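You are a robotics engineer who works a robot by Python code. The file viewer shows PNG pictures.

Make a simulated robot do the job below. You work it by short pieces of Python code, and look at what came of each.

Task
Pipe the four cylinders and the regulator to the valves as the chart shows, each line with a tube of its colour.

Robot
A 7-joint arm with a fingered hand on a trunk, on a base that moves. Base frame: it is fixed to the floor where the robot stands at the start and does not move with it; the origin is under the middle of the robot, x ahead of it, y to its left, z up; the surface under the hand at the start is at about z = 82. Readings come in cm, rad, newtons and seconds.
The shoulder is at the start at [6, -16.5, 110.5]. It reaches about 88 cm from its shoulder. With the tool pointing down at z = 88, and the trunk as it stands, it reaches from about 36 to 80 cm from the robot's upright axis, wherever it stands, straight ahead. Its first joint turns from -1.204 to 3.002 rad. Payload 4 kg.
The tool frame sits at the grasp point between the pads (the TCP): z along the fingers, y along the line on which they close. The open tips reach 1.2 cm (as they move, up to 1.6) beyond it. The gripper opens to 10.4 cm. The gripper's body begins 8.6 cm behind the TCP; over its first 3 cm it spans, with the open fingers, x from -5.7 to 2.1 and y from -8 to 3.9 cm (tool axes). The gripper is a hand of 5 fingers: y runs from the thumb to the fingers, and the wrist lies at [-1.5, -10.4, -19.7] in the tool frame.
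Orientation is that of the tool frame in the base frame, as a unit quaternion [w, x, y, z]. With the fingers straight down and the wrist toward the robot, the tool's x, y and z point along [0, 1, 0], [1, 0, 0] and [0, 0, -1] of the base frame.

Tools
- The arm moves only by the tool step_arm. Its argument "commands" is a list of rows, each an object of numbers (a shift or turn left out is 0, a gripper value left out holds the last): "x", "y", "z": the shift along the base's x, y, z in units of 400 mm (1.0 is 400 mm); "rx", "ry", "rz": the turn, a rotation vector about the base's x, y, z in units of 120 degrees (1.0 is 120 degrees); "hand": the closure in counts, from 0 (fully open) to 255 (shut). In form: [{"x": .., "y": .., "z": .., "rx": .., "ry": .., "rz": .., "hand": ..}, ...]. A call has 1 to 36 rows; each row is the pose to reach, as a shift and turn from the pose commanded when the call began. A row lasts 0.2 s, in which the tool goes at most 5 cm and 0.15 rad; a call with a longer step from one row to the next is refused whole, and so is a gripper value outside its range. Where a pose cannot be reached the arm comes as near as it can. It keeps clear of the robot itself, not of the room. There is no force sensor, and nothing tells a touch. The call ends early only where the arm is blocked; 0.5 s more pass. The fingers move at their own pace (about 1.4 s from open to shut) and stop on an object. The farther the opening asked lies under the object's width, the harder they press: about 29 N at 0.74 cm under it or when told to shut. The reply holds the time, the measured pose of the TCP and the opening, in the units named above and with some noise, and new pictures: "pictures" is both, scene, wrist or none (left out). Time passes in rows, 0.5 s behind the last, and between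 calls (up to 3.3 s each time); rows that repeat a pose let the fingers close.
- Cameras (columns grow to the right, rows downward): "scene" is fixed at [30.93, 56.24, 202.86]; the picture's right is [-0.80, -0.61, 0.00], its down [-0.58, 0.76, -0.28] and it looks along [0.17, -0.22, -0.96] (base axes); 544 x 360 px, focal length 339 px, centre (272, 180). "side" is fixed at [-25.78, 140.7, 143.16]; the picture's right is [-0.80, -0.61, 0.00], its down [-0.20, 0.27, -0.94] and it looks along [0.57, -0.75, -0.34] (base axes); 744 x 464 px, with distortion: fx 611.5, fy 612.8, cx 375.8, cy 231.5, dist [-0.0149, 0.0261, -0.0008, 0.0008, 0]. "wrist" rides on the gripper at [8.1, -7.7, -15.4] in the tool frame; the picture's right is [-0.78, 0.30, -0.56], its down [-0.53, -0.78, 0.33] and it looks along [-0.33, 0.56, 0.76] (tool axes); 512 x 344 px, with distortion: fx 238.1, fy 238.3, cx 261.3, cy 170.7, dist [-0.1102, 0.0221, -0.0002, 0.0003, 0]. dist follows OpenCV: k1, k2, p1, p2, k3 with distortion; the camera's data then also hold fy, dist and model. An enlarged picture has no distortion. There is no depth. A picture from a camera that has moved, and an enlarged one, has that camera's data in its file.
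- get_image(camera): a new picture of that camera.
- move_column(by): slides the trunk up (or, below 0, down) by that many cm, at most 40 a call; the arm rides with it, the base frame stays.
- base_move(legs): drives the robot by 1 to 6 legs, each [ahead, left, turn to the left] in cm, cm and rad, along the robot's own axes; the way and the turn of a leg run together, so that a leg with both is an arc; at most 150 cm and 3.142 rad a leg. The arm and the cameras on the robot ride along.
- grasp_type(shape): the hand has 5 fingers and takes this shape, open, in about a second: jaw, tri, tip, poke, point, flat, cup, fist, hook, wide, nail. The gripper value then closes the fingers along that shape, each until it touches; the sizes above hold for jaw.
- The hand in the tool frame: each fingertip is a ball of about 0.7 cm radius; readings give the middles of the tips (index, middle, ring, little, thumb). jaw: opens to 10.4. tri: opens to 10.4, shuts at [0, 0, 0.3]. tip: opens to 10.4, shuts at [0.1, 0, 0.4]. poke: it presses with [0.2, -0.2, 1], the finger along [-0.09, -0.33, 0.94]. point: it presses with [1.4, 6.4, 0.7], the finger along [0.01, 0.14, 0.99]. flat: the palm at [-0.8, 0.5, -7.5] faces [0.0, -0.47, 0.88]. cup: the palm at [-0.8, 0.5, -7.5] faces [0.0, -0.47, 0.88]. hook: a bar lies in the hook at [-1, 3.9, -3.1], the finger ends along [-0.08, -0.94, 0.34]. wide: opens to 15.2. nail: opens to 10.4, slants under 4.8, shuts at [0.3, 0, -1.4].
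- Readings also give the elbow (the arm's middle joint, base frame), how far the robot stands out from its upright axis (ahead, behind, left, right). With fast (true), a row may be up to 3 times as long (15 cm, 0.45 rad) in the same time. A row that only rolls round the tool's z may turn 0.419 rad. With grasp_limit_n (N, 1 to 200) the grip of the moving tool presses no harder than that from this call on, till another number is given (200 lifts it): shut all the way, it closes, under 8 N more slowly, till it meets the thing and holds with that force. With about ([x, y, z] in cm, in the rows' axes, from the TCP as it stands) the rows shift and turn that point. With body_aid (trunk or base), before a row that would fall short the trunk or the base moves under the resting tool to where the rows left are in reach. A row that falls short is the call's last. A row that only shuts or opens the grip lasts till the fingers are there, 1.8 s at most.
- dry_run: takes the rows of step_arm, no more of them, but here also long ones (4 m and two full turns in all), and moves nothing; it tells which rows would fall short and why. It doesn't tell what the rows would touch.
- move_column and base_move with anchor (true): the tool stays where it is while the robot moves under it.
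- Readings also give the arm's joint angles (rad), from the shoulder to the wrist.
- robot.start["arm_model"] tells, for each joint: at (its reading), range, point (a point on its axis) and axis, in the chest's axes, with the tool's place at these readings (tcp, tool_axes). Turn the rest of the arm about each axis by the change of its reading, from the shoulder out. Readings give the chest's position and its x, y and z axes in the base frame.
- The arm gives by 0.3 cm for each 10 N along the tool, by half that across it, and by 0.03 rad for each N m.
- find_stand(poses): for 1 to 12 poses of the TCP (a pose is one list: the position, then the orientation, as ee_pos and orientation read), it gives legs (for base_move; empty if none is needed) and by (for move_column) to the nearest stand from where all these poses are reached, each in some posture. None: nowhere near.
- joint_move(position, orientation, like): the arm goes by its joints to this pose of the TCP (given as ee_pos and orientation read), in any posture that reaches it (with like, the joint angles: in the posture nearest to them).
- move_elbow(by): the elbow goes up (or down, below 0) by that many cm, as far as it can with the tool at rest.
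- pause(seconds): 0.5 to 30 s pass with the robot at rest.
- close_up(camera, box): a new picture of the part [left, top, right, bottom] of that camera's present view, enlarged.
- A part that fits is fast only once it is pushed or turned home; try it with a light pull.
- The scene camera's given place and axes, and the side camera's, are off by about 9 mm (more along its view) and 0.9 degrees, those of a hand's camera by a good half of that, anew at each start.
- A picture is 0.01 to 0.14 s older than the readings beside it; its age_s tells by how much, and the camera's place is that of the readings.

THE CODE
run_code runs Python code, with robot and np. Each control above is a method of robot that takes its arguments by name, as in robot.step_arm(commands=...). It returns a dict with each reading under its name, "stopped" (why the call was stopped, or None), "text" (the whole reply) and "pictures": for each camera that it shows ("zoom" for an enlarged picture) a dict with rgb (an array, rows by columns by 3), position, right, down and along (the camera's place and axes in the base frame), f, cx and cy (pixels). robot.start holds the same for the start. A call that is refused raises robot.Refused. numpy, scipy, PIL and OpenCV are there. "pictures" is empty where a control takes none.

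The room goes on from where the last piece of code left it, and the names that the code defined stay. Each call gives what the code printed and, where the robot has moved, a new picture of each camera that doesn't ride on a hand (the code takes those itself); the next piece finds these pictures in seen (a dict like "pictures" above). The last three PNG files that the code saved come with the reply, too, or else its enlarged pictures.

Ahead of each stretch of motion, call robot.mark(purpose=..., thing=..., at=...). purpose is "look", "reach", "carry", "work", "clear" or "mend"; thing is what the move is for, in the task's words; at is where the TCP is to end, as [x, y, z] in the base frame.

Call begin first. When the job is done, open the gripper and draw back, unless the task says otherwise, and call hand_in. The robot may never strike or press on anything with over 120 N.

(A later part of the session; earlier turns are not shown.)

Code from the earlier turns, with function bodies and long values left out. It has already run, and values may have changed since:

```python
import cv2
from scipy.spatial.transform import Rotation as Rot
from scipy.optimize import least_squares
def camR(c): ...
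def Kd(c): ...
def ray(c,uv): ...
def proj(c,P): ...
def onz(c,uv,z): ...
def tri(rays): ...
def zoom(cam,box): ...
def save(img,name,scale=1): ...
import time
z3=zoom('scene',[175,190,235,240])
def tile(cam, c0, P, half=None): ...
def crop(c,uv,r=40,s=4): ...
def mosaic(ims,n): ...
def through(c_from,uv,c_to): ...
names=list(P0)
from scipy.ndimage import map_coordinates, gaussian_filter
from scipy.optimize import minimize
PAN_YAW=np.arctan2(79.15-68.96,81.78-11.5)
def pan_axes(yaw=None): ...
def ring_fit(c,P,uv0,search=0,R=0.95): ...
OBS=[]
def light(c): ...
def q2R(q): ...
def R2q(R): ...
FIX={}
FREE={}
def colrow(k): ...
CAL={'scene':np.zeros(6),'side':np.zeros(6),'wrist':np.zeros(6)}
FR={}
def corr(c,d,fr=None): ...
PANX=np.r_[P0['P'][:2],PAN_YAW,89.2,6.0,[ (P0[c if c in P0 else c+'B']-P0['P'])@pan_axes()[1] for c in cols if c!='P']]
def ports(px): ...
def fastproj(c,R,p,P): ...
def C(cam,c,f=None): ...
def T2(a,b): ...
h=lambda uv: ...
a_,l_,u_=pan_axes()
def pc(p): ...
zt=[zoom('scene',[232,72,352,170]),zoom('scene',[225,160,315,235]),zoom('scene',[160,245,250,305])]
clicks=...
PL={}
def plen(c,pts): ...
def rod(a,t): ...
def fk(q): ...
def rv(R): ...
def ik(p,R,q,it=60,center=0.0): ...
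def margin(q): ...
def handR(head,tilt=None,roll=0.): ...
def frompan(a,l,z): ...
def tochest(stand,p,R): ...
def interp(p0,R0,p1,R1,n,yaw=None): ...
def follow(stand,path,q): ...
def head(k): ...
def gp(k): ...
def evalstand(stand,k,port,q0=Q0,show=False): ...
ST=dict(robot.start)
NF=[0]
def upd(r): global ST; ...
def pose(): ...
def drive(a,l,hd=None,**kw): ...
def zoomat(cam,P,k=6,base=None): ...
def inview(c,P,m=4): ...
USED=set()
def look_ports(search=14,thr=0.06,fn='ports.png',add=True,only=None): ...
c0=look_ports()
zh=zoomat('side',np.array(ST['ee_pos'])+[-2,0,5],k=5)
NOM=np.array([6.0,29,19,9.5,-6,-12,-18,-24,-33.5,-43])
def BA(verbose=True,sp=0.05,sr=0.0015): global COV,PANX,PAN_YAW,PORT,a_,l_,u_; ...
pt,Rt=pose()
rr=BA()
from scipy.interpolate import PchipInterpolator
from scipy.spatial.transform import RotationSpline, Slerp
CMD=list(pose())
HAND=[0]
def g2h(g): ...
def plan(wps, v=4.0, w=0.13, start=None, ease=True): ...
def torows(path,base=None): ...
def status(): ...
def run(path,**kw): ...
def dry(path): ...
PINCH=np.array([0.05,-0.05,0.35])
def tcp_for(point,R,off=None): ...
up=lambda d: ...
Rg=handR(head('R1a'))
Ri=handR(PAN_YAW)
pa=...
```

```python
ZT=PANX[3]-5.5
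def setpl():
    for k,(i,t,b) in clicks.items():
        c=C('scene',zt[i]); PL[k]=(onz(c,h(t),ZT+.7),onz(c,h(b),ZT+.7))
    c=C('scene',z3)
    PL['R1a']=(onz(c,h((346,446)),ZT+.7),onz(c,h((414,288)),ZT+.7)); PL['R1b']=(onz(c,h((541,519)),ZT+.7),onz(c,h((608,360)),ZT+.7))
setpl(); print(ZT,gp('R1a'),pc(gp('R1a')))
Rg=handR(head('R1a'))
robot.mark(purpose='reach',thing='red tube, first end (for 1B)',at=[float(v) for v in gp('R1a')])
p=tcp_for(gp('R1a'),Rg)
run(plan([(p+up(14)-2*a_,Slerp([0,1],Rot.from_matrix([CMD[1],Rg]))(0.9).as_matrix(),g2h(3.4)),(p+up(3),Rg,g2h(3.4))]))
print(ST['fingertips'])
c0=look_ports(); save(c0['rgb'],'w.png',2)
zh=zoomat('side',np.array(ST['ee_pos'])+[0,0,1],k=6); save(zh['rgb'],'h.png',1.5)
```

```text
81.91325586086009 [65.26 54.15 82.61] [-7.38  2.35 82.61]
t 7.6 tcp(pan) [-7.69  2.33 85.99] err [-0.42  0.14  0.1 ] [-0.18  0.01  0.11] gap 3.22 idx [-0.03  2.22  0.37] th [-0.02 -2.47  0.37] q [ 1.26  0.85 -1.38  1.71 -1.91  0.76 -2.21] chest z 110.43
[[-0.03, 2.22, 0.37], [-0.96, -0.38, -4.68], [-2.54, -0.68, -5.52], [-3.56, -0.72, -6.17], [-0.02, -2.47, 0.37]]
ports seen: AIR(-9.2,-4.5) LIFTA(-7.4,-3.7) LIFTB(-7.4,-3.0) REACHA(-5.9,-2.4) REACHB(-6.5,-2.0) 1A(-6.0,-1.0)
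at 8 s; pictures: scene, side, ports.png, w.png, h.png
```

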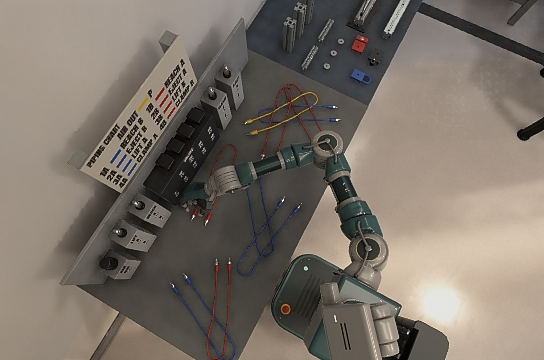

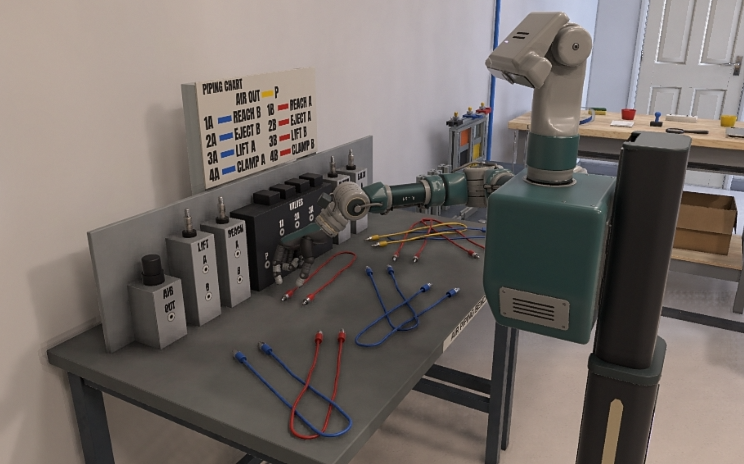

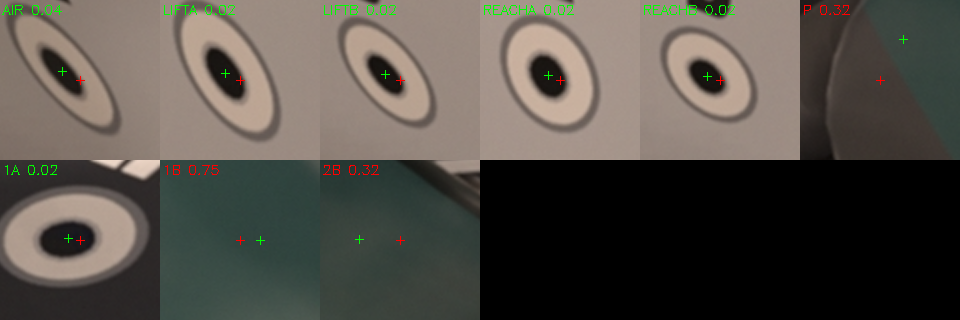

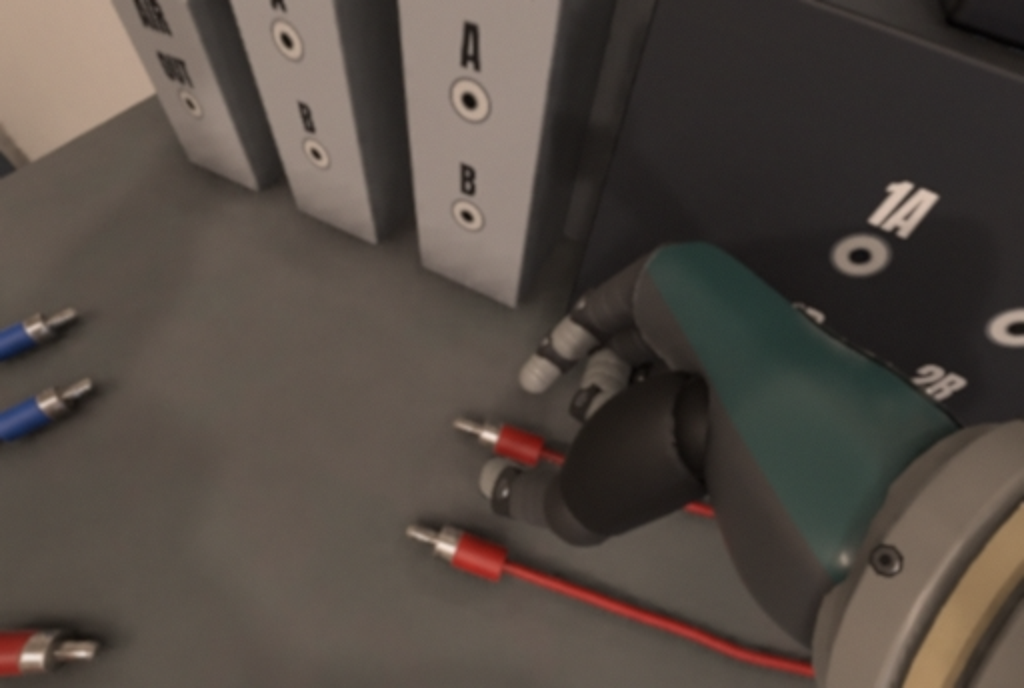

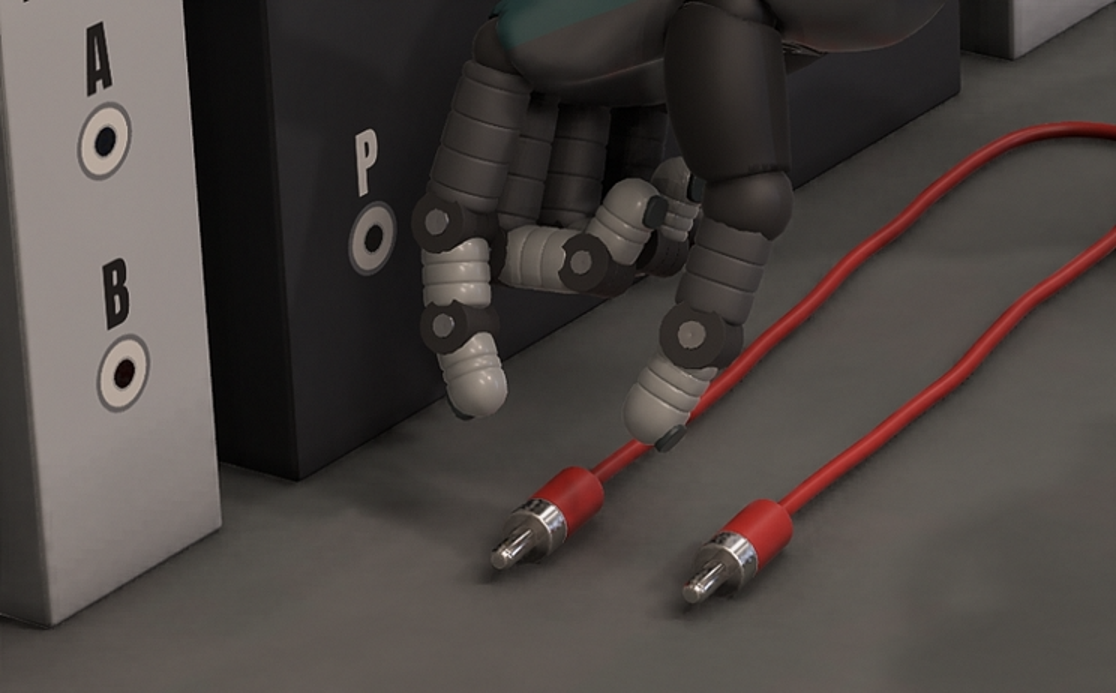

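```python
rr=BA(); ZT=PANX[3]-5.5; setpl()
RS,RN,LS,LC,LT=0.70,0.30,2.0,2.8,4.2
def pj(c,P):
    Q=(np.atleast_2d(P)-c['position'])@c['_R'].T; return Q[:,:2]/Q[:,2:]*c['f']+[c['cx'],c['cy']]
def contour(c,b,d):
    # outline points of a plug (back b, direction d) and a point just outside of each; kind 0 = sleeve edge, 1 = steel edge
    o=c['position']-(b+d*2.2); e1=o-d*(o@d); D=np.linalg.norm(e1); e1=e1/D; e2=np.cross(d,e1); front=o@d>0
    P=[];T=[];K=[]
    def line(r,s0,s1,n,k):
        for sg in(1,-1):
            nn=e1*r/D+sg*e2*np.sqrt(1-(r/D)**2)
            for s in np.linspace(s0,s1,n): P.append(b+d*s+nn*r);T.append(d);K.append(k)
    def arc(r,s,a0,a1,n,k):
        for t in np.radians(np.linspace(a0,a1,n)):
            P.append(b+d*s+r*(e1*np.cos(t)+e2*np.sin(t)));T.append(-e1*np.sin(t)+e2*np.cos(t));K.append(k)
    line(RS,0.1,LS-.05,12,0); line(RS+.01,LS+.08,LC-.08,5,1); line(RN,LC+.3,LT-.15,10,1)
    arc(RS,LS,-80,80,14,0); arc(RS,LC,-75,75,8,1) if front else None
    arc(RS,LC,95,140,4,1) if not front else None; arc(RS,LC,-140,-95,4,1) if not front else None
    if front: arc(RS,0,-80,-25,5,0); arc(RS,0,25,80,5,0); arc(RN-.04,LT,110,250,7,1)
    else: arc(RS,0,100,150,5,0); arc(RS,0,210,260,5,0); arc(RN-.04,LT,-70,70,7,1); arc(RS,LC,-75,75,8,1)
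    P=np.array(P);T=np.array(T); uv=pj(c,P); t=pj(c,P+0.02*T)-uv; t/=np.linalg.norm(t,axis=1)[:,None]+1e-9
    return uv,np.c_[-t[:,1],t[:,0]],np.array(K)
def chroma(rgb,col):
    f=np.asarray(rgb).astype(float); r,g,b=f[...,0],f[...,1],f[...,2]; s=r+g+b+40
    v={'R':(r-(g+b)/2)/s*2.2,'B':(b-r)/s*3.0+.15,'Y':((r+g)/2-b)/s*2.8-.1}[col]
    return np.clip((v-0.12)/0.5,0,1)
def prep(c,col,P):
    c=dict(c); c['_R']=camR(c); c['ppc']=c['f']/((P-c['position'])@c['_R'][2])
    g=np.log(np.asarray(c['rgb']).astype(float).mean(2)+25); ch=chroma(c['rgb'],col); c['G']={}
    for sg in(0.16,0.07,0.025):
        s=max(0.8,sg*c['ppc']); c['G'][sg]=[[gaussian_filter(im,s,order=o)*s*2.5 for o in((0,1),(1,0))] for im in(ch,g)]
    return c
def score(cs,b,d,sg):
    tot=0
    for c in cs:
        uv,n,K=contour(c,b,d)
        for k in(0,1):
            m=K==k; gx,gy=[map_coordinates(x,[uv[m,1],uv[m,0]],order=1) for x in c['G'][sg][k]]
            gn=np.abs(gx*n[m,0]+gy*n[m,1]); gt=np.abs(-gx*n[m,1]+gy*n[m,0])
            tot+=np.tanh(np.maximum(gn-0.5*gt,0)/(0.7,0.35)[k]).sum()*(1.0,0.8)[k]
    return tot
def fitplug(cs,col,b0,d0,zfix=None,tries=6,spread=0.25,aspread=0.1,prior=None):
    d0=d0/np.linalg.norm(d0); cs=[prep(c,col,b0) for c in cs]
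    e2=np.cross([0,0,1.],d0); e2/=np.linalg.norm(e2); e3=np.cross(d0,e2); m0=b0+d0*1.8
    def un(x):
        if zfix is not None: x=np.array([x[0],x[1],0,x[2],0])
        d=d0+e2*x[3]/2+e3*x[4]/2; d/=np.linalg.norm(d); m=m0+d0*x[0]+e2*x[1]+e3*x[2]; return m-d*1.8,d
    n=3 if zfix is not None else 5; rng=np.random.default_rng(0); best=None
    for t in range(tries):
        x=np.zeros(n) if t==0 else rng.normal(size=n)*np.array(([spread]*2+[2*aspread]) if n==3 else ([spread]*3+[2*aspread]*2))
        for sg in(0.16,0.07,0.025):
            f=lambda x:-score(cs,*un(x),sg)+(prior(*un(x)) if prior else 0)
            r=minimize(f,x,method='Nelder-Mead',options=dict(initial_simplex=np.vstack([x,x+np.eye(n)*sg*1.2]),xatol=sg/15,fatol=0.02,maxfev=350)); x=r.x
        if best is None or r.fun<best[0]: best=(r.fun,x)
    b,d=un(best[1]); return b,d,-best[0],cs
def overlay(cs,b,d,fn='fit.png',extra=None,half=3.6,size=520):
    ims=[]
    for c in cs:
        cen=pj(c,b+d*2.6)[0]; s=size/(2*half*c['ppc'])
        M=np.array([[s,0,size/2-s*cen[0]],[0,s,size/2-s*cen[1]]]); im=cv2.warpAffine(np.asarray(c['rgb']).astype(np.uint8),M,(size,size),flags=cv2.INTER_CUBIC)
        im=np.clip(im.astype(float)*1.35,0,255).astype(np.uint8)
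        uv,n,K=contour(c,b,d)
        for q in uv*s+M[:,2]: cv2.circle(im,(int(round(q[0])),int(round(q[1]))),1,(0,255,0),-1)
        for P in (extra or []):
            q=pj(c,P)[0]*s+M[:,2]; cv2.drawMarker(im,(int(round(q[0])),int(round(q[1]))),(0,255,255),cv2.MARKER_CROSS,9,1)
        ims.append(im)
    save(np.hstack(ims),fn)
def views(P,cams=('wrist','side')):
    out=[]
    for cam in cams:
        if cam=='wrist':
            d=np.linalg.norm(P-(pose()[0]+pose()[1]@np.array([8.1,-7.7,-15.4]))); out.append(C(cam,zoomat(cam,P,k=float(np.clip(d/6,2.5,6))),NF[0]))
        else: out.append(C(cam,zoomat(cam,P)))
    return out
t,b=PL['R1a']; d=(t-b)/np.linalg.norm(t-b)
t0=time.time(); b2,d2,s_,cs=fitplug(views(b+2*d),'R',b,d,tries=3); print(b,d,b2,d2,s_,time.time()-t0,ZT); overlay(cs,b2,d2)
```

```text
BA cost 12.2 n 68 panel [72.81 52.93] 8.27 87.5 +- [0.11 0.11 0.   0.08]
scene [ 0.65 -0.24 -0.24] [ 0.31 -0.54 -0.49] +- [0.25 0.23 0.1 ] [0.09 0.11 0.08]
side [-0.64  0.67  1.04] [ 0.28 -0.09  0.05] +- [0.23 0.15 0.19] [0.06 0.09 0.09]
wrist [-0.11  0.26 -0.3 ] [ 0.06 -0.02  0.52] +- [0.12 0.1  0.09] [0.09 0.07 0.08]
[  6.   29.   19.    9.5  -6.  -12.  -18.  -24.  -33.5 -43. ]
frames {0: ([0.01, 0.0, 0.02], [0.03, -0.05, -0.03]), 2: ([-0.04, 0.04, -0.02], [0.05, 0.07, 0.07]), 3: ([0.02, -0.04, -0.03], [-0.12, -0.02, -0.02])}
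[65.46 53.24 82.7 ] [-0.29  0.96  0.  ] [65.43 53.27 82.69] [-0.29  0.96  0.01] 87.93646116582288 5.636528015136719 82.00117373998985
at 8 s; pictures: fit.png
```

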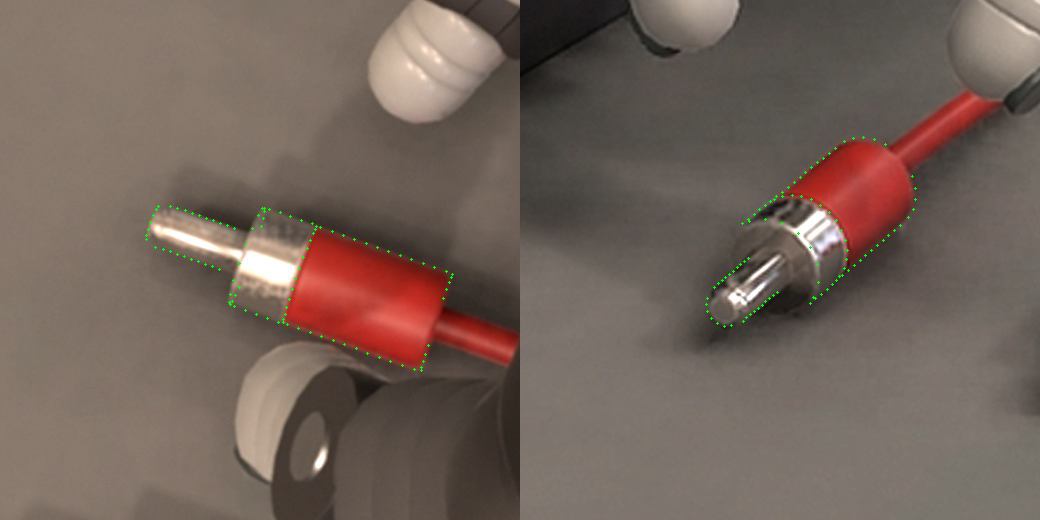

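```python
PINCH=np.array([-0.02,-0.08,0.37]); CMD[:]=pose()
PL['R1a']=(b2+4.2*d2,b2); Rg=handR(head('R1a')); g=gp('R1a'); g[2]=ZT+0.76
p=tcp_for(g,Rg)
pa=plan([(p+up(1.2),Rg),(p,Rg)],v=1.6)
run(pa+[(p,Rg,255)])
print(ST['fingertips'])
b3,d3,s_,cs=fitplug(views(b2+2*d2),'R',b2,d2,tries=2); print(b3,d3,s_); overlay(cs,b3,d3)
pt,Rt=pose(); print('in tool',Rt.T@(b3+d3-pt),Rt.T@d3,'tips z',[(pt+Rt@np.array(ST['fingertips'][i]))[2] for i in(0,4)])
```

```text
t 9.3 tcp(pan) [-7.27  2.31 83.14] err [0.02 0.08 0.05] [-0.18  0.01  0.06] gap 1.66 idx [-0.02  1.51  0.32] th [ 0.14 -1.9   0.3 ] q [ 1.22  0.83 -1.4   1.67 -1.93  0.71 -2.23] chest z 110.43
[[-0.02, 1.51, 0.32], [-0.96, -0.38, -4.68], [-2.54, -0.68, -5.52], [-3.56, -0.72, -6.17], [0.14, -1.9, 0.3]]
[65.49 53.26 82.66] [-0.3   0.96  0.01] 73.03910392769482
in tool [-0.17 -0.08  0.44] [ 0.87 -0.01  0.49] tips z [np.float64(82.85092614550945), np.float64(82.9512994271203)]
at 9 s; pictures: scene, side, fit.png
```

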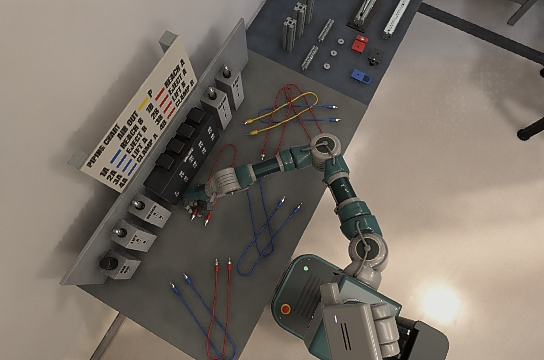

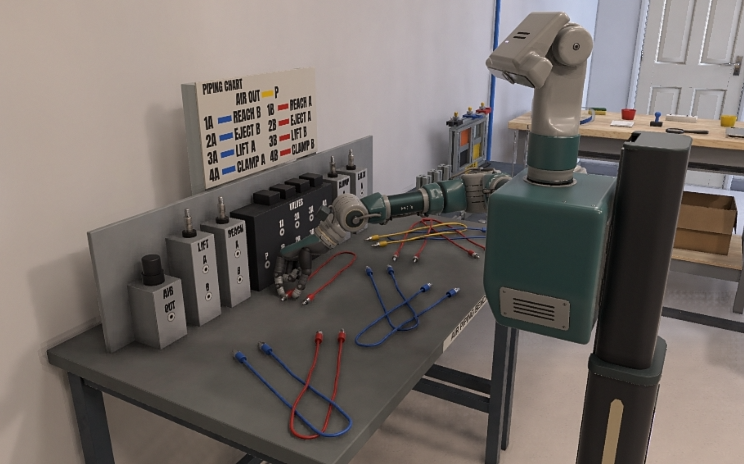

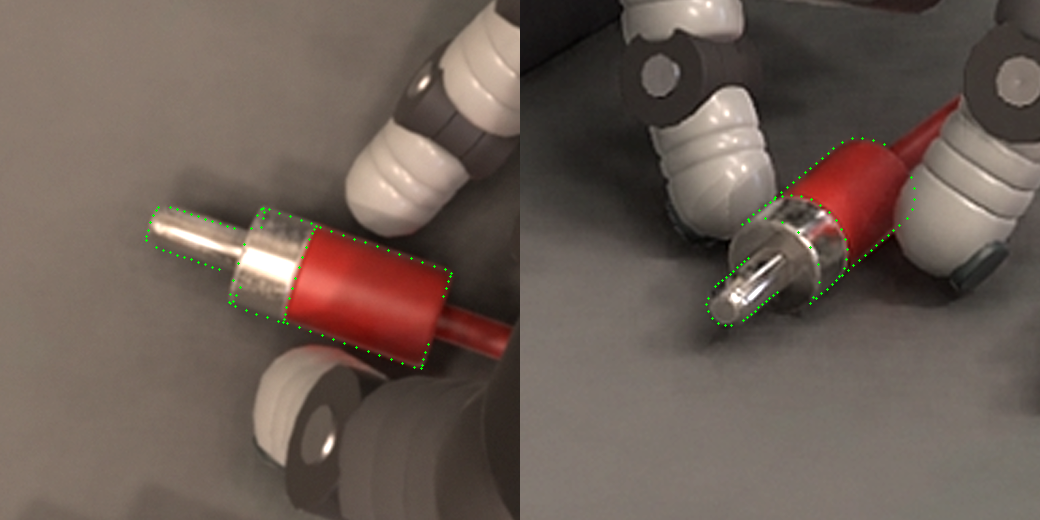

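```python
r=upd(robot.pause(seconds=0.5)); status(); print(ST['fingertips'])
b3,d3,s_,cs=fitplug(views(b2+2*d2),'R',b2,d2,tries=1); print(b3,d3,s_); overlay(cs,b3,d3)
pt,Rt=pose(); print('in tool',Rt.T@(b3+d3-pt),Rt.T@d3,'tips z',[(pt+Rt@np.array(ST['fingertips'][i]))[2] for i in(0,4)])
```

```text
t 9.8 tcp(pan) [-7.26  2.29 83.15] err [0.03 0.07 0.06] [-0.18  0.01  0.06] gap 0.45 idx [0.11 0.95 0.52] th [ 0.1  -1.56  0.41] q [ 1.22  0.83 -1.4   1.67 -1.93  0.71 -2.23] chest z 110.43
[[0.11, 0.95, 0.52], [-0.96, -0.38, -4.68], [-2.54, -0.68, -5.52], [-3.56, -0.72, -6.17], [0.1, -1.56, 0.41]]
[65.33 53.23 82.67] [-0.28  0.96 -0.01] 65.34452411998478
in tool [-0.16 -0.22  0.48] [0.86 0.01 0.51] tips z [np.float64(82.75265216304577), np.float64(82.84563385689006)]
at 10 s; pictures: scene, side, fit.png
```

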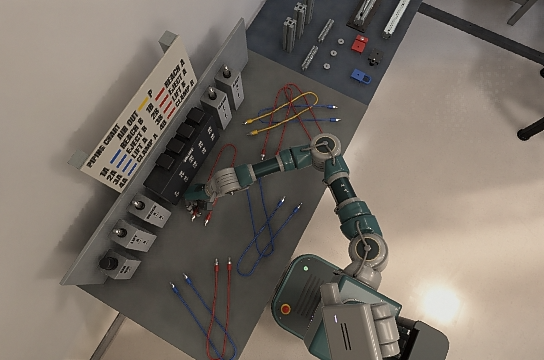

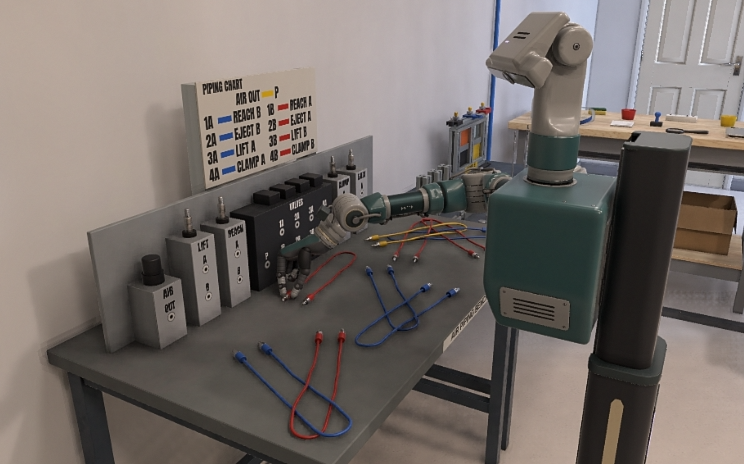

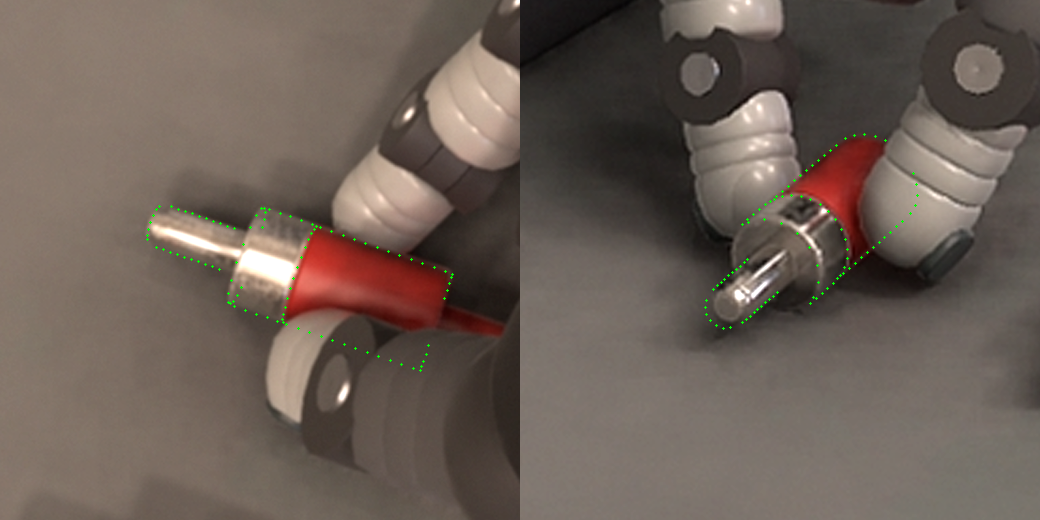

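```python
def inhand(b,d):
    pt,Rt=pose(); fr=FR.get(NF[0])
    return Rt.T@(b-pt),Rt.T@d
HB,HD=inhand(b3,d3)
def tcp_tip(tip,R): return np.array(tip)-R@(HB+LT*HD)
Ri=handR(PAN_YAW)
robot.mark(purpose='carry',thing='red tube to valve port 1B',at=[float(v) for v in tcp_tip(PORT['1B']+1.4*a_,Ri)])
p0,R0=CMD; Rm=handR((head('R1a')+PAN_YAW)/2-0.2)
pa=plan([(p0+up(2.5),handR(head('R1a')-0.08)),(frompan(-7.5,-3,87.6),Rm),(tcp_tip(PORT['1B']-1.2*a_,Ri),Ri)],v=3)
run(pa); print(ST['fingertips'])
c0=look_ports(); save(c0['rgb'],'w.png',2)
rr=BA()
pt,Rt=pose(); b,d=pt+Rt@HB,Rt@HD
b3,d3,s_,cs=fitplug(views(b+3*d),'R',b,d,tries=4); overlay(cs,b3,d3,extra=[PORT['1B']])
def rel(b,d,port): 
    t=b+LT*d-PORT[port]; return 'tip a,l,u %s  yaw %.1f pitch %.1f'%(np.array([t@a_,t@l_,t[2]]),np.degrees(np.arctan2(d@l_,d@a_)),np.degrees(np.arcsin(d[2])))
print(s_,rel(b3,d3,'1B'),inhand(b3,d3),HB,HD)
```

```text
t 13.4 tcp(pan) [-4.56 -6.27 87.9 ] err [-0.04 -0.09 -0.13] [0.03 0.01 0.05] gap 0.0 idx [ 0.38 -0.61  0.09] th [-0.7   0.17 -0.03] q [ 1.43  0.51 -1.55  1.62 -2.43  1.91 -0.4 ] chest z 110.48
[[0.38, -0.61, 0.09], [-0.88, -0.33, -5.01], [-2.53, -0.72, -5.8], [-3.66, -0.74, -6.47], [-0.7, 0.17, -0.03]]
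ports seen: 
BA cost 12.2 n 68 panel [72.81 52.93] 8.27 87.5 +- [0.11 0.11 0.   0.08]
scene [ 0.65 -0.24 -0.24] [ 0.31 -0.54 -0.49] +- [0.25 0.23 0.1 ] [0.09 0.11 0.08]
side [-0.64  0.67  1.04] [ 0.28 -0.09  0.05] +- [0.23 0.15 0.19] [0.06 0.09 0.09]
wrist [-0.11  0.26 -0.3 ] [ 0.06 -0.02  0.52] +- [0.12 0.1  0.09] [0.09 0.07 0.08]
[  6.   29.   19.    9.5  -6.  -12.  -18.  -24.  -33.5 -43. ]
frames {0: ([0.01, 0.0, 0.02], [0.03, -0.05, -0.03]), 2: ([-0.04, 0.04, -0.02], [0.05, 0.07, 0.07]), 3: ([0.02, -0.04, -0.03], [-0.12, -0.02, -0.02])}
16.064034032637835 tip a,l,u [-2.43  2.07 -0.45]  yaw 12.0 pitch -2.4 (array([-2.05, -1.46, -0.41]), array([ 0.83, -0.21,  0.52])) [-1.02 -0.24 -0.03] [0.86 0.01 0.51]
at 16 s; pictures: scene, side, ports.png, w.png, fit.png
```

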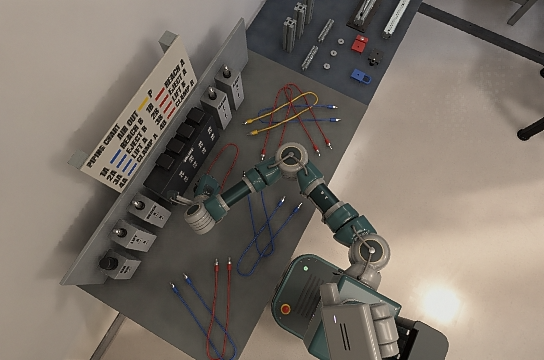

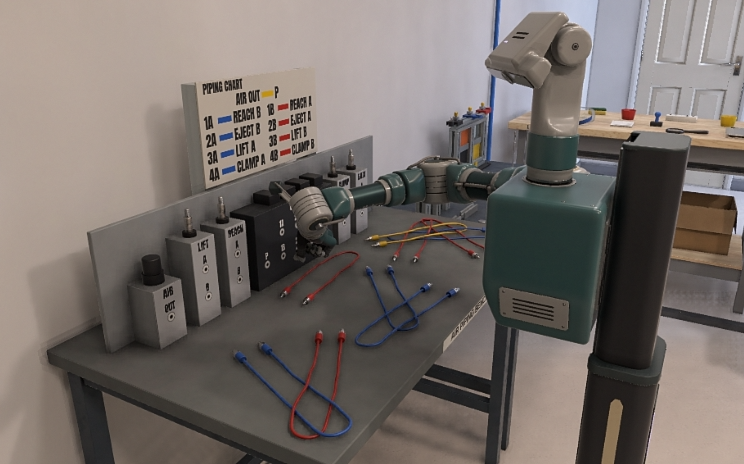

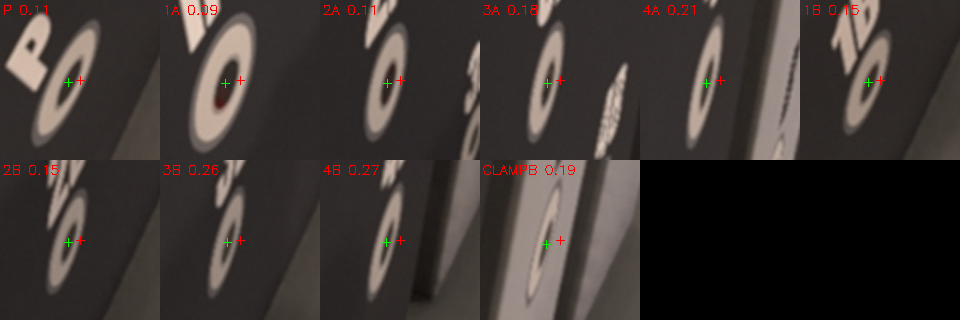

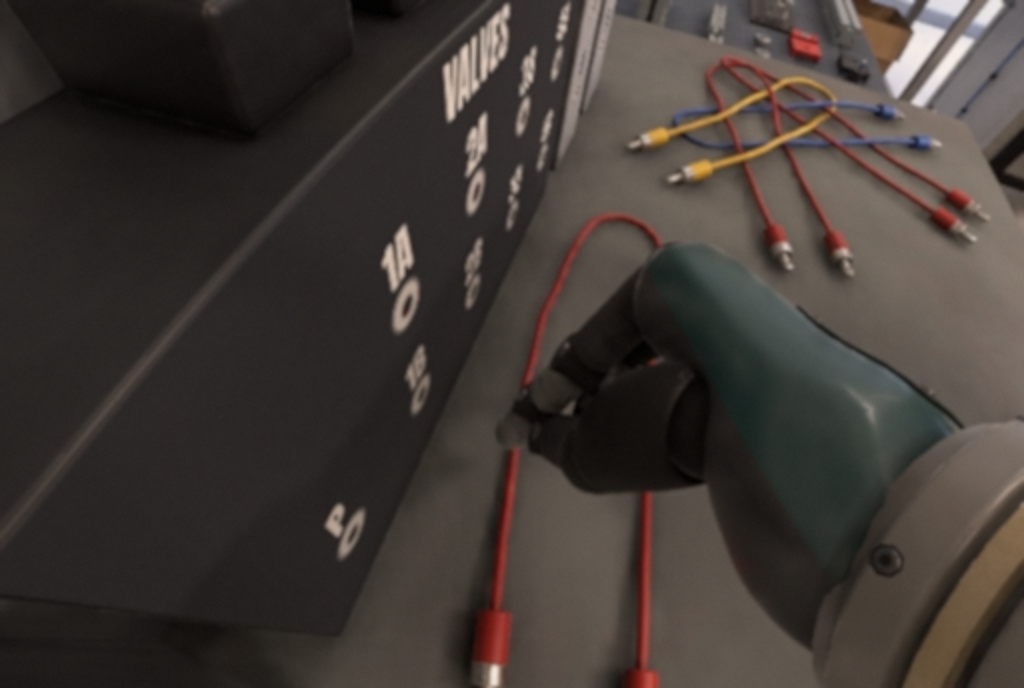

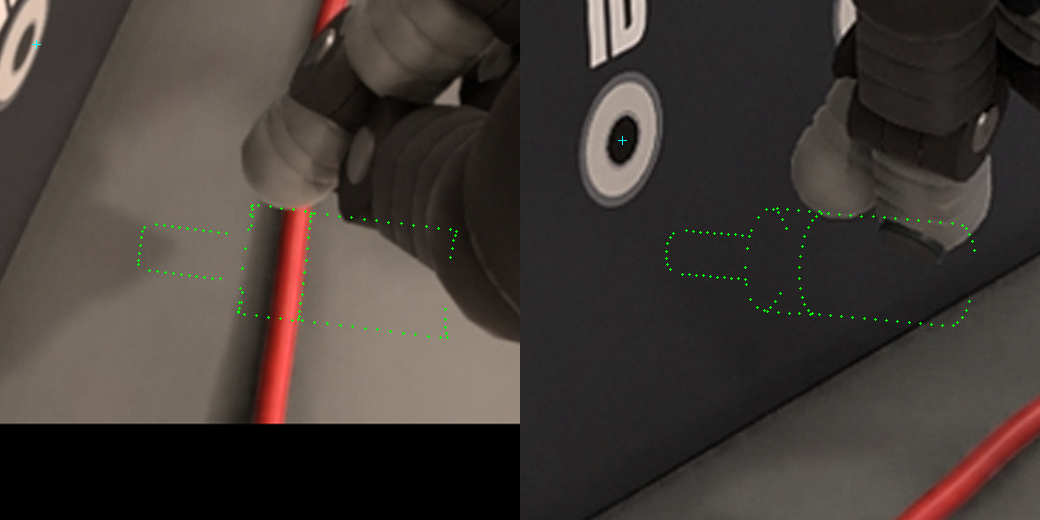

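```python
t,b=PL['R1a']; d=(t-b)/4.2
zz=zoomat('side',b+2*d); 
vs=[C('side',zz),C('wrist',zoomat('wrist',b+2*d+[1,0,0],k=2),NF[0])]
b2,d2,s_,cs=fitplug(vs,'R',b+np.array([0.9,0.3,0]),d,zfix=1,tries=10,spread=0.6,aspread=0.15); print(b,d,b2,d2,s_,pc(b2)); overlay(cs,b2,d2)
```

```text
[65.43 53.27 82.69] [-0.29  0.96  0.01] [67.09 52.48 82.68] [-0.38  0.92  0.01] 57.550116771991426 [-5.73  0.38 82.68]
at 19 s; pictures: fit.png
```

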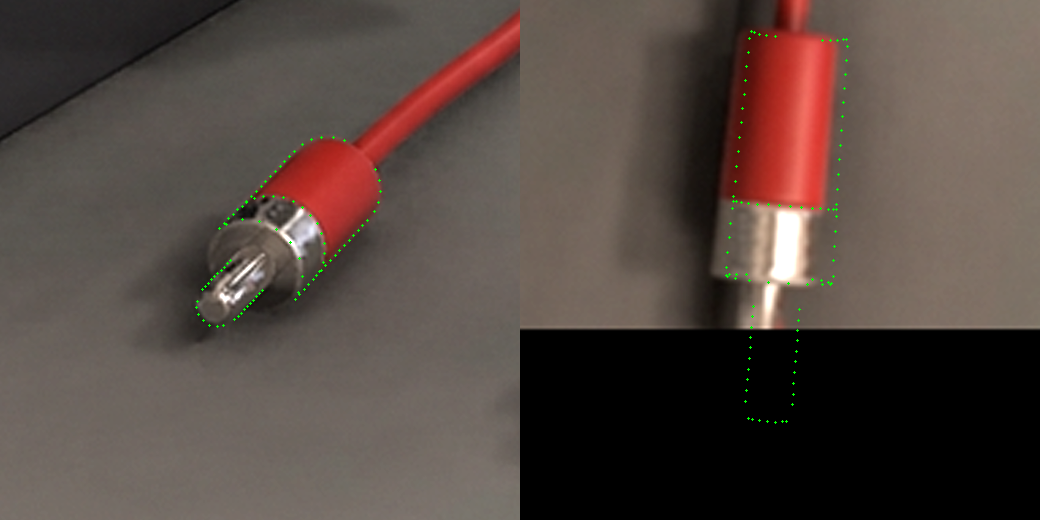

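```python
def ring_fit(c,P,uv0,search=0,R=0.95):
    a,l,u=pan_axes(); c=dict(c); c['_R']=camR(c)
    g=gaussian_filter(np.asarray(c['rgb']).astype(float).mean(2),0.7)
    rr=np.linspace(0.05,R,19); th=np.linspace(0,2*np.pi,48,endpoint=False)
    pts=P+np.outer(rr,np.cos(th))[...,None]*l+np.outer(rr,np.sin(th))[...,None]*u
    off=(pj(c,pts.reshape(-1,3))-pj(c,P)).reshape(19,48,2).transpose(2,0,1)
    mn=np.linalg.norm(off[:,-1],axis=0).min()
    def samp(uv): return map_coordinates(g,[uv[1]+off[1],uv[0]+off[0]],order=1,mode='nearest')
    def cost(uv):
        s=samp(uv); m=s.mean(1); return ((s-m[:,None])**2).mean()/(s.var()+1e-6)
    best=np.array(uv0,float)
    if search:
        st=max(1,mn*0.15)
        cand=[best+np.array([i,j]) for i in np.arange(-search,search+.1,st) for j in np.arange(-search,search+.1,st)]
        best=min(cand,key=lambda uv:cost(uv)+(0 if (lambda s:s[9:14].mean()-s[:4].mean())(samp(uv))>20 else 1))
    r=minimize(cost,best,method='Nelder-Mead',options=dict(initial_simplex=best+np.array([[0,0],[1,0],[0,1]]),xatol=0.02,fatol=1e-6))
    return r.x,r.fun
c0=look_ports(thr=0.16)
rr=BA(); print(rr[-8:])
```

```text
ports seen: P(-5.8,1.0) 1A(-7.1,1.9) 2A(-6.3,1.6) 3A(-6.5,1.8) 1B(-5.6,1.1) 2B(-6.2,1.2)
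BA cost 14.2 n 74 panel [72.92 52.91] 8.26 87.52 +- [0.05 0.05 0.   0.08]
scene [ 0.6  -0.31 -0.24] [ 0.3  -0.54 -0.5 ] +- [0.24 0.21 0.1 ] [0.09 0.11 0.08]
side [-0.65  0.7   1.09] [ 0.25 -0.08  0.  ] +- [0.21 0.15 0.14] [0.06 0.08 0.08]
wrist [-0.04  0.17 -0.28] [ 0.08 -0.05  0.5 ] +- [0.05 0.06 0.08] [0.08 0.06 0.07]
[  6.    29.    19.     9.5   -6.01 -12.   -18.   -24.   -33.5  -43.  ]
frames {0: ([0.01, 0.01, 0.01], [0.03, -0.03, -0.01]), 2: ([-0.03, 0.04, -0.05], [0.05, 0.09, 0.09]), 3: ([0.02, -0.04, -0.04], [-0.11, -0.01, -0.01]), 6: ([-0.02, -0.01, 0.05], [-0.03, 0.01, -0.05])}
[[ 0.24 -0.12]
 [-0.01 -0.05]
 [-0.07  0.03]
 [-0.17 -0.13]
 [ 0.06 -0.01]
 [ 0.11 -0.1 ]
 [ 0.    0.05]
 [ 0.2   0.12]]
at 23 s; pictures: ports.png
```

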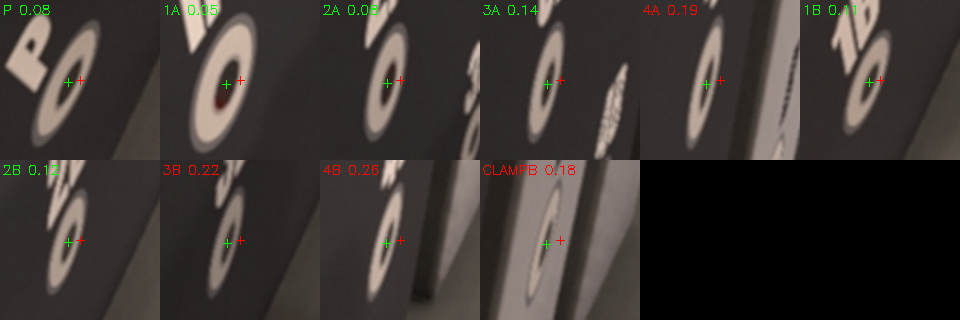

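```python
ZT=82.0
vs=[C('side',zz),C('wrist',zoomat('wrist',b2+2*d2,k=2),NF[0])]
b2[2]=82.7; d2[2]=0
b2,d2,s_,cs=fitplug(vs,'R',b2,d2,zfix=1,tries=2); print(b2,d2,s_,pc(b2)); PL['R1a']=(b2+4.2*d2,b2)
robot.mark(purpose='mend',thing='red tube, first end (slipped out)',at=[float(v) for v in gp('R1a')])
r=upd(robot.grasp_type(shape='nail')); HAND[0]=0; print(ST['fingertips'],ST['finger_gap']); CMD[:]=pose()
Rg=handR(np.radians(105)); g=gp('R1a')
PINCH=np.array([0.15,-0.05,-0.5])
p=tcp_for(g+up(2.2),Rg)
run(plan([(frompan(-8,-2,88),handR(np.radians(55)),g2h(2.6)),(p,Rg,g2h(2.6))],v=3))
print(ST['fingertips'])
b3,d3,s_,cs=fitplug(views(b2+2*d2),'R',b2,d2,tries=1); print(b3,d3,s_); overlay(cs,b3,d3,half=5)
zh=zoomat('side',np.array(ST['ee_pos'])+[0,0,1],k=6); save(zh['rgb'],'h.png',1.5)
```

```text
[67.18 52.41 82.7 ] [-0.37  0.93  0.  ] 75.09029080189066 [-5.75  0.34 82.7 ]
[[-0.02, 5.48, 0.49], [-0.91, -0.34, -4.74], [-2.5, -0.66, -5.46], [-3.64, -0.87, -6.19], [0.06, -5.26, 0.26]] 9.54
t 29.3 tcp(pan) [-5.8   1.42 84.56] err [0.15 0.01 0.17] [ 0.64 -0.55 -0.71] gap 2.49 idx [ 0.15  1.79 -1.41] th [ 0.23 -2.14 -1.47] q [ 1.63  0.8  -1.94  1.64 -1.79  0.43 -2.06] chest z 110.47
[[0.15, 1.79, -1.41], [-0.91, -0.34, -4.74], [-2.5, -0.66, -5.46], [-3.57, -0.78, -6.23], [0.23, -2.14, -1.47]]
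[67.25 52.39 82.64] [-0.37  0.93  0.01] 74.79807327205474
at 29 s; pictures: scene, side, fit.png, h.png
```

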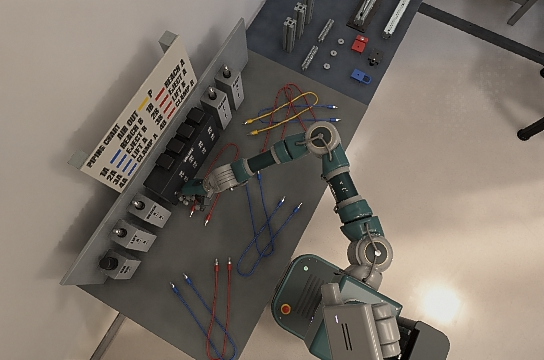

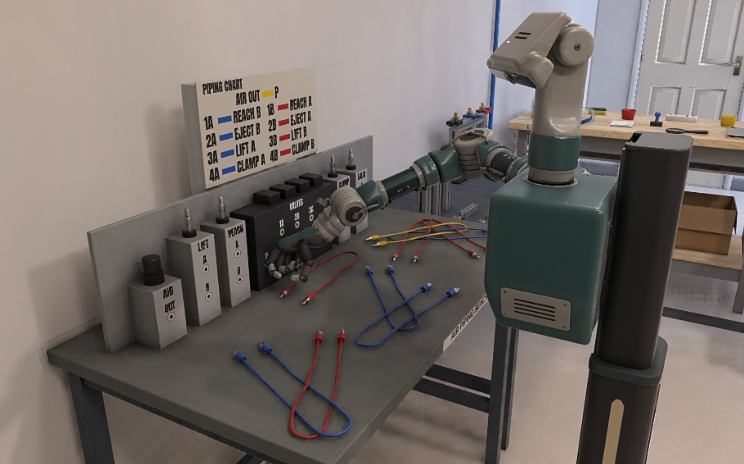

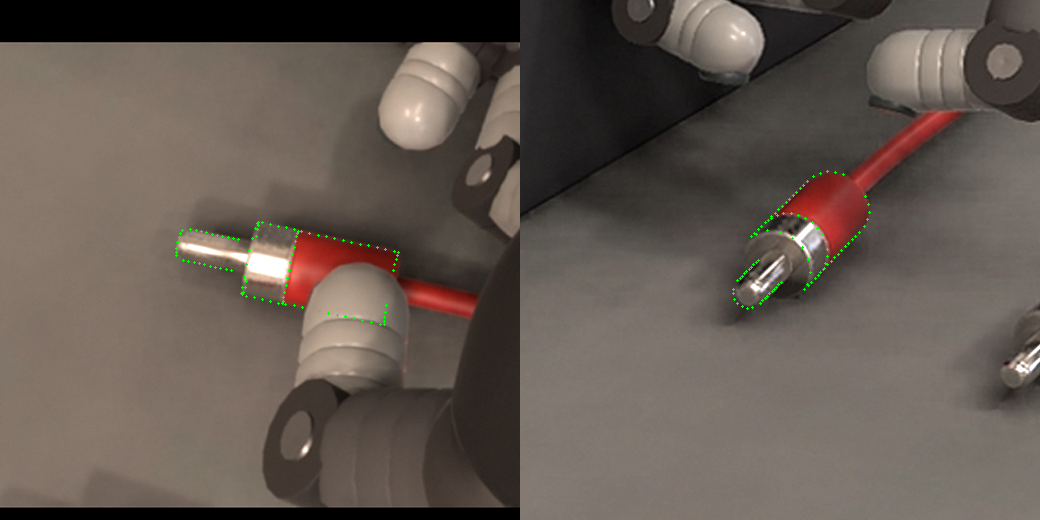

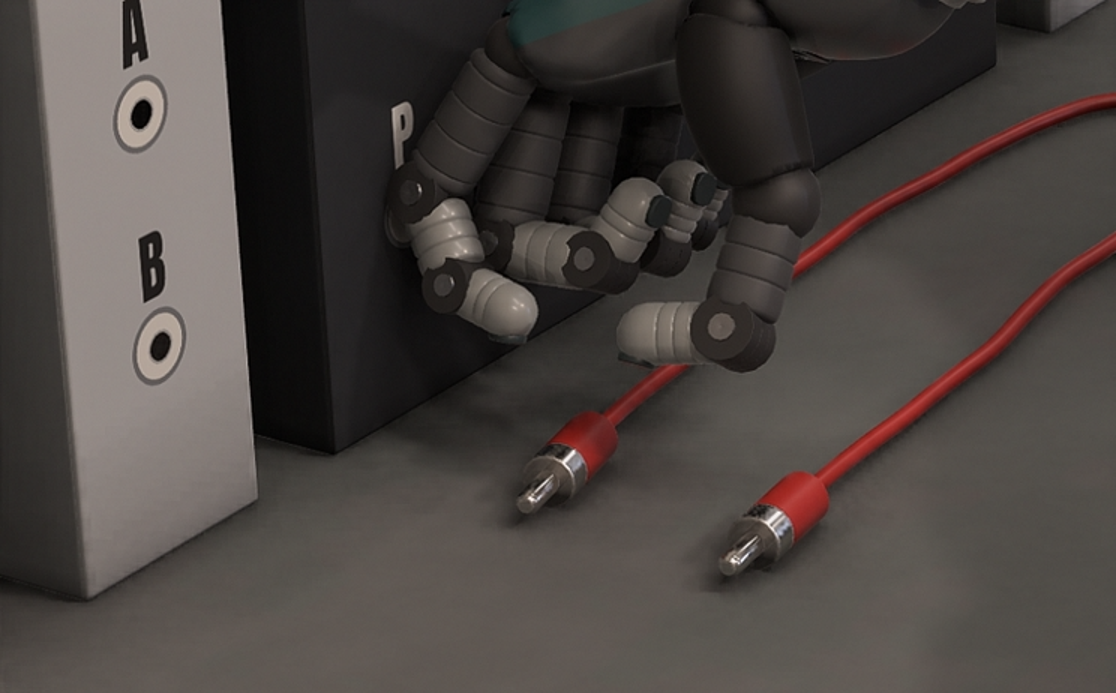

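```python
pt,Rt=pose()
zs=zoomat('scene',pt+Rt@np.array([0,2,-3])); save(zs['rgb'],'a.png',2)
zw=zoomat('wrist',pt+Rt@np.array([0,2,-3]),k=2.5); save(np.clip(zw['rgb']*1.3,0,255),'b.png',2)
cs_=C('side',zh)
def toolpt(c,uv,x):
    o,v=ray(c,uv); o=Rt.T@(o-pt); v=Rt.T@v; return o+v*(x-o[0])/v[0]
for nm,uv,x in [('idx PIP',(415,190),1.0),('idx DIP',(443,286),0.9),('th IP',(719,327),1.1),('mid DIP',(581,259),-0.25),('mid PIP',(490,243),-0.3),('ring DIP',(655,255),-2.0)]:
    q=toolpt(cs_,np.array(uv)/1.5,x); print(nm,q,pc(pt+Rt@q))
```

```text
idx PIP [ 1.    4.86 -3.97] [-0.9   0.78 88.55]
idx DIP [ 0.9   3.5  -1.75] [-2.34  1.67 86.57]
th IP [ 1.1  -4.41 -2.06] [-10.21   0.86  86.84]
mid DIP [-0.25  0.49 -3.13] [-5.16 -0.33 87.14]
mid PIP [-0.3   3.16 -3.1 ] [-2.5  -0.07 87.12]
ring DIP [-2.   -0.58 -3.69] [-6.03 -2.22 86.72]
at 29 s; pictures: a.png, b.png
```

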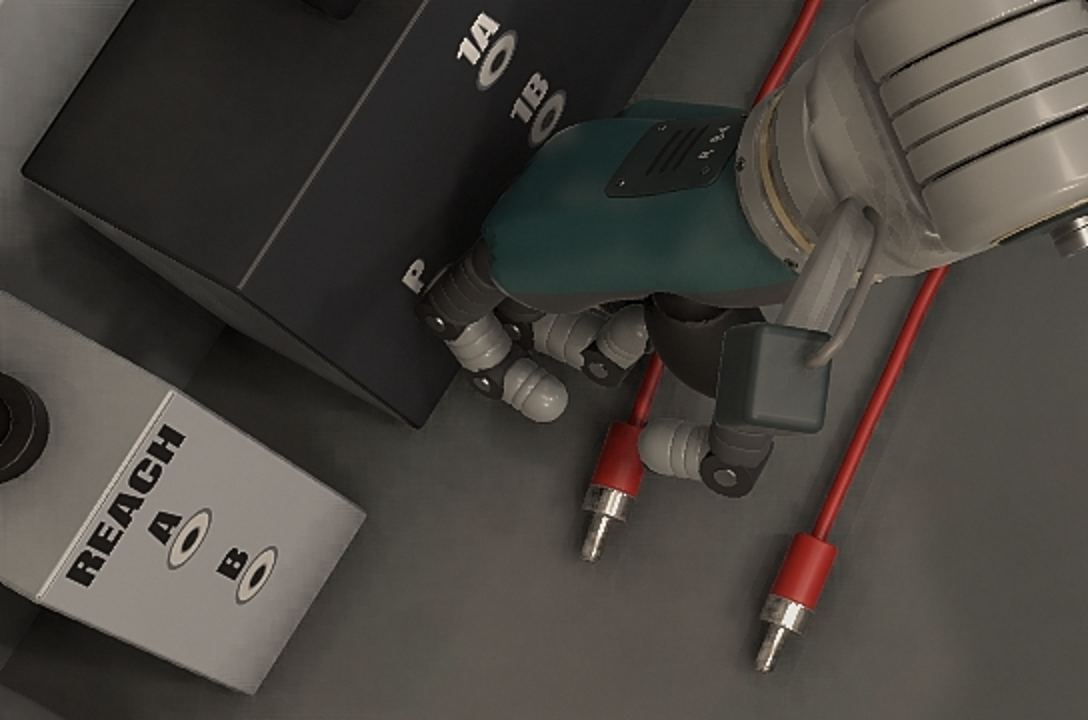

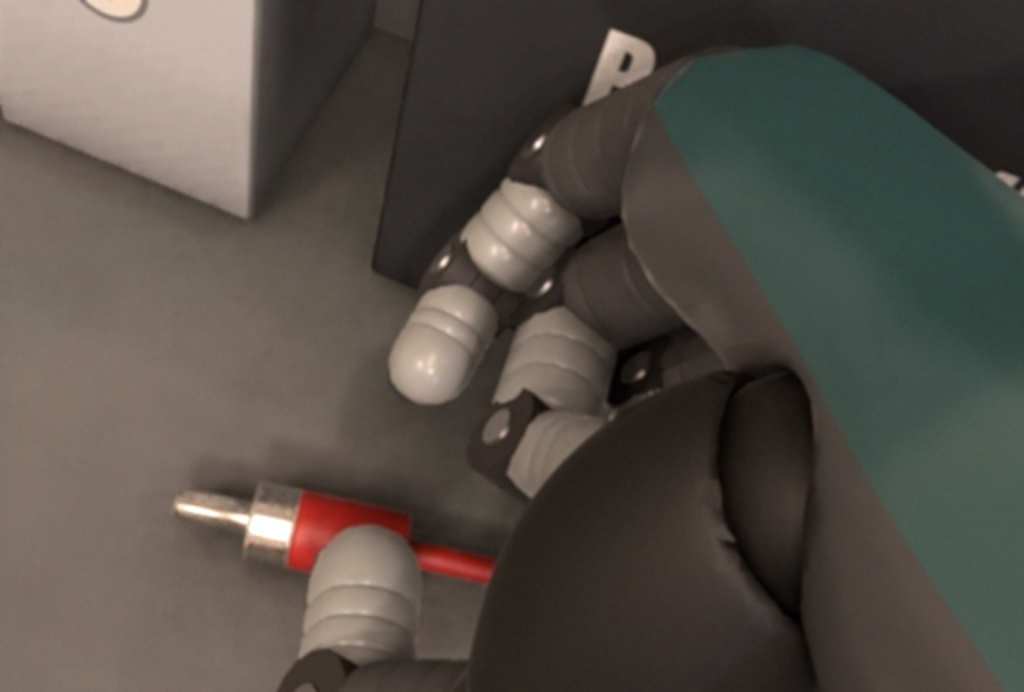

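```python
CMD[:]=pose(); p0,R0=CMD
run(plan([(p0-2.2*a_+up(0.8),R0)],v=2))
r=upd(robot.grasp_type(shape='tip')); HAND[0]=0; CMD[:]=pose()
PINCH=np.array([0.03,-0.2,0.35]); Rg=handR(np.radians(108)); g=gp('R1a'); g[2]=ZT+0.72
p=tcp_for(g,Rg); p0,R0=CMD
hh=g2h(2.8)
pa=[(p0,R0,hh)]+plan([(p+up(1.6),Rg,hh),(p,Rg,hh)],v=1.2)
pa=[(a,b,hh) for a,b,c in pa]
run(pa); print(ST['fingertips'])
pt,Rt=pose(); print('tips z',[(pt+Rt@np.array(ST['fingertips'][i]))[2] for i in(0,4)])
b3,d3,s_,cs=fitplug(views(b2+2*d2),'R',b2,d2,tries=1); print(b3,d3,s_,'in tool',Rt.T@(b3+d3-pt)); overlay(cs,b3,d3)
```

```text
t 30.9 tcp(pan) [-7.95  1.32 85.15] err [ 0.07 -0.09 -0.21] [-0.3   0.47  0.31] gap 2.7 idx [ 0.21  2.08 -1.28] th [ 0.23 -2.14 -1.47] q [ 1.65  0.85 -1.94  1.74 -1.87  0.47 -1.98] chest z 110.38
t 34.8 tcp(pan) [-5.86  1.2  83.27] err [-0.11  0.04  0.26] [-0.03 -0.19 -0.03] gap 2.72 idx [-0.05  2.11  0.47] th [ 0.08 -2.22  0.36] q [ 1.61  0.79 -1.95  1.59 -1.63  0.41 -2.28] chest z 110.76
[[-0.05, 2.11, 0.47], [-0.91, -0.34, -4.74], [-2.5, -0.66, -5.46], [-3.57, -0.78, -6.23], [0.08, -2.22, 0.36]]
tips z [np.float64(82.8440189204663), np.float64(82.99119861593631)]
[67.29 52.46 82.64] [-0.41  0.91  0.03] 62.580481725494536 in tool [-0.18 -0.03  0.59]
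at 35 s; pictures: scene, side, fit.png
```

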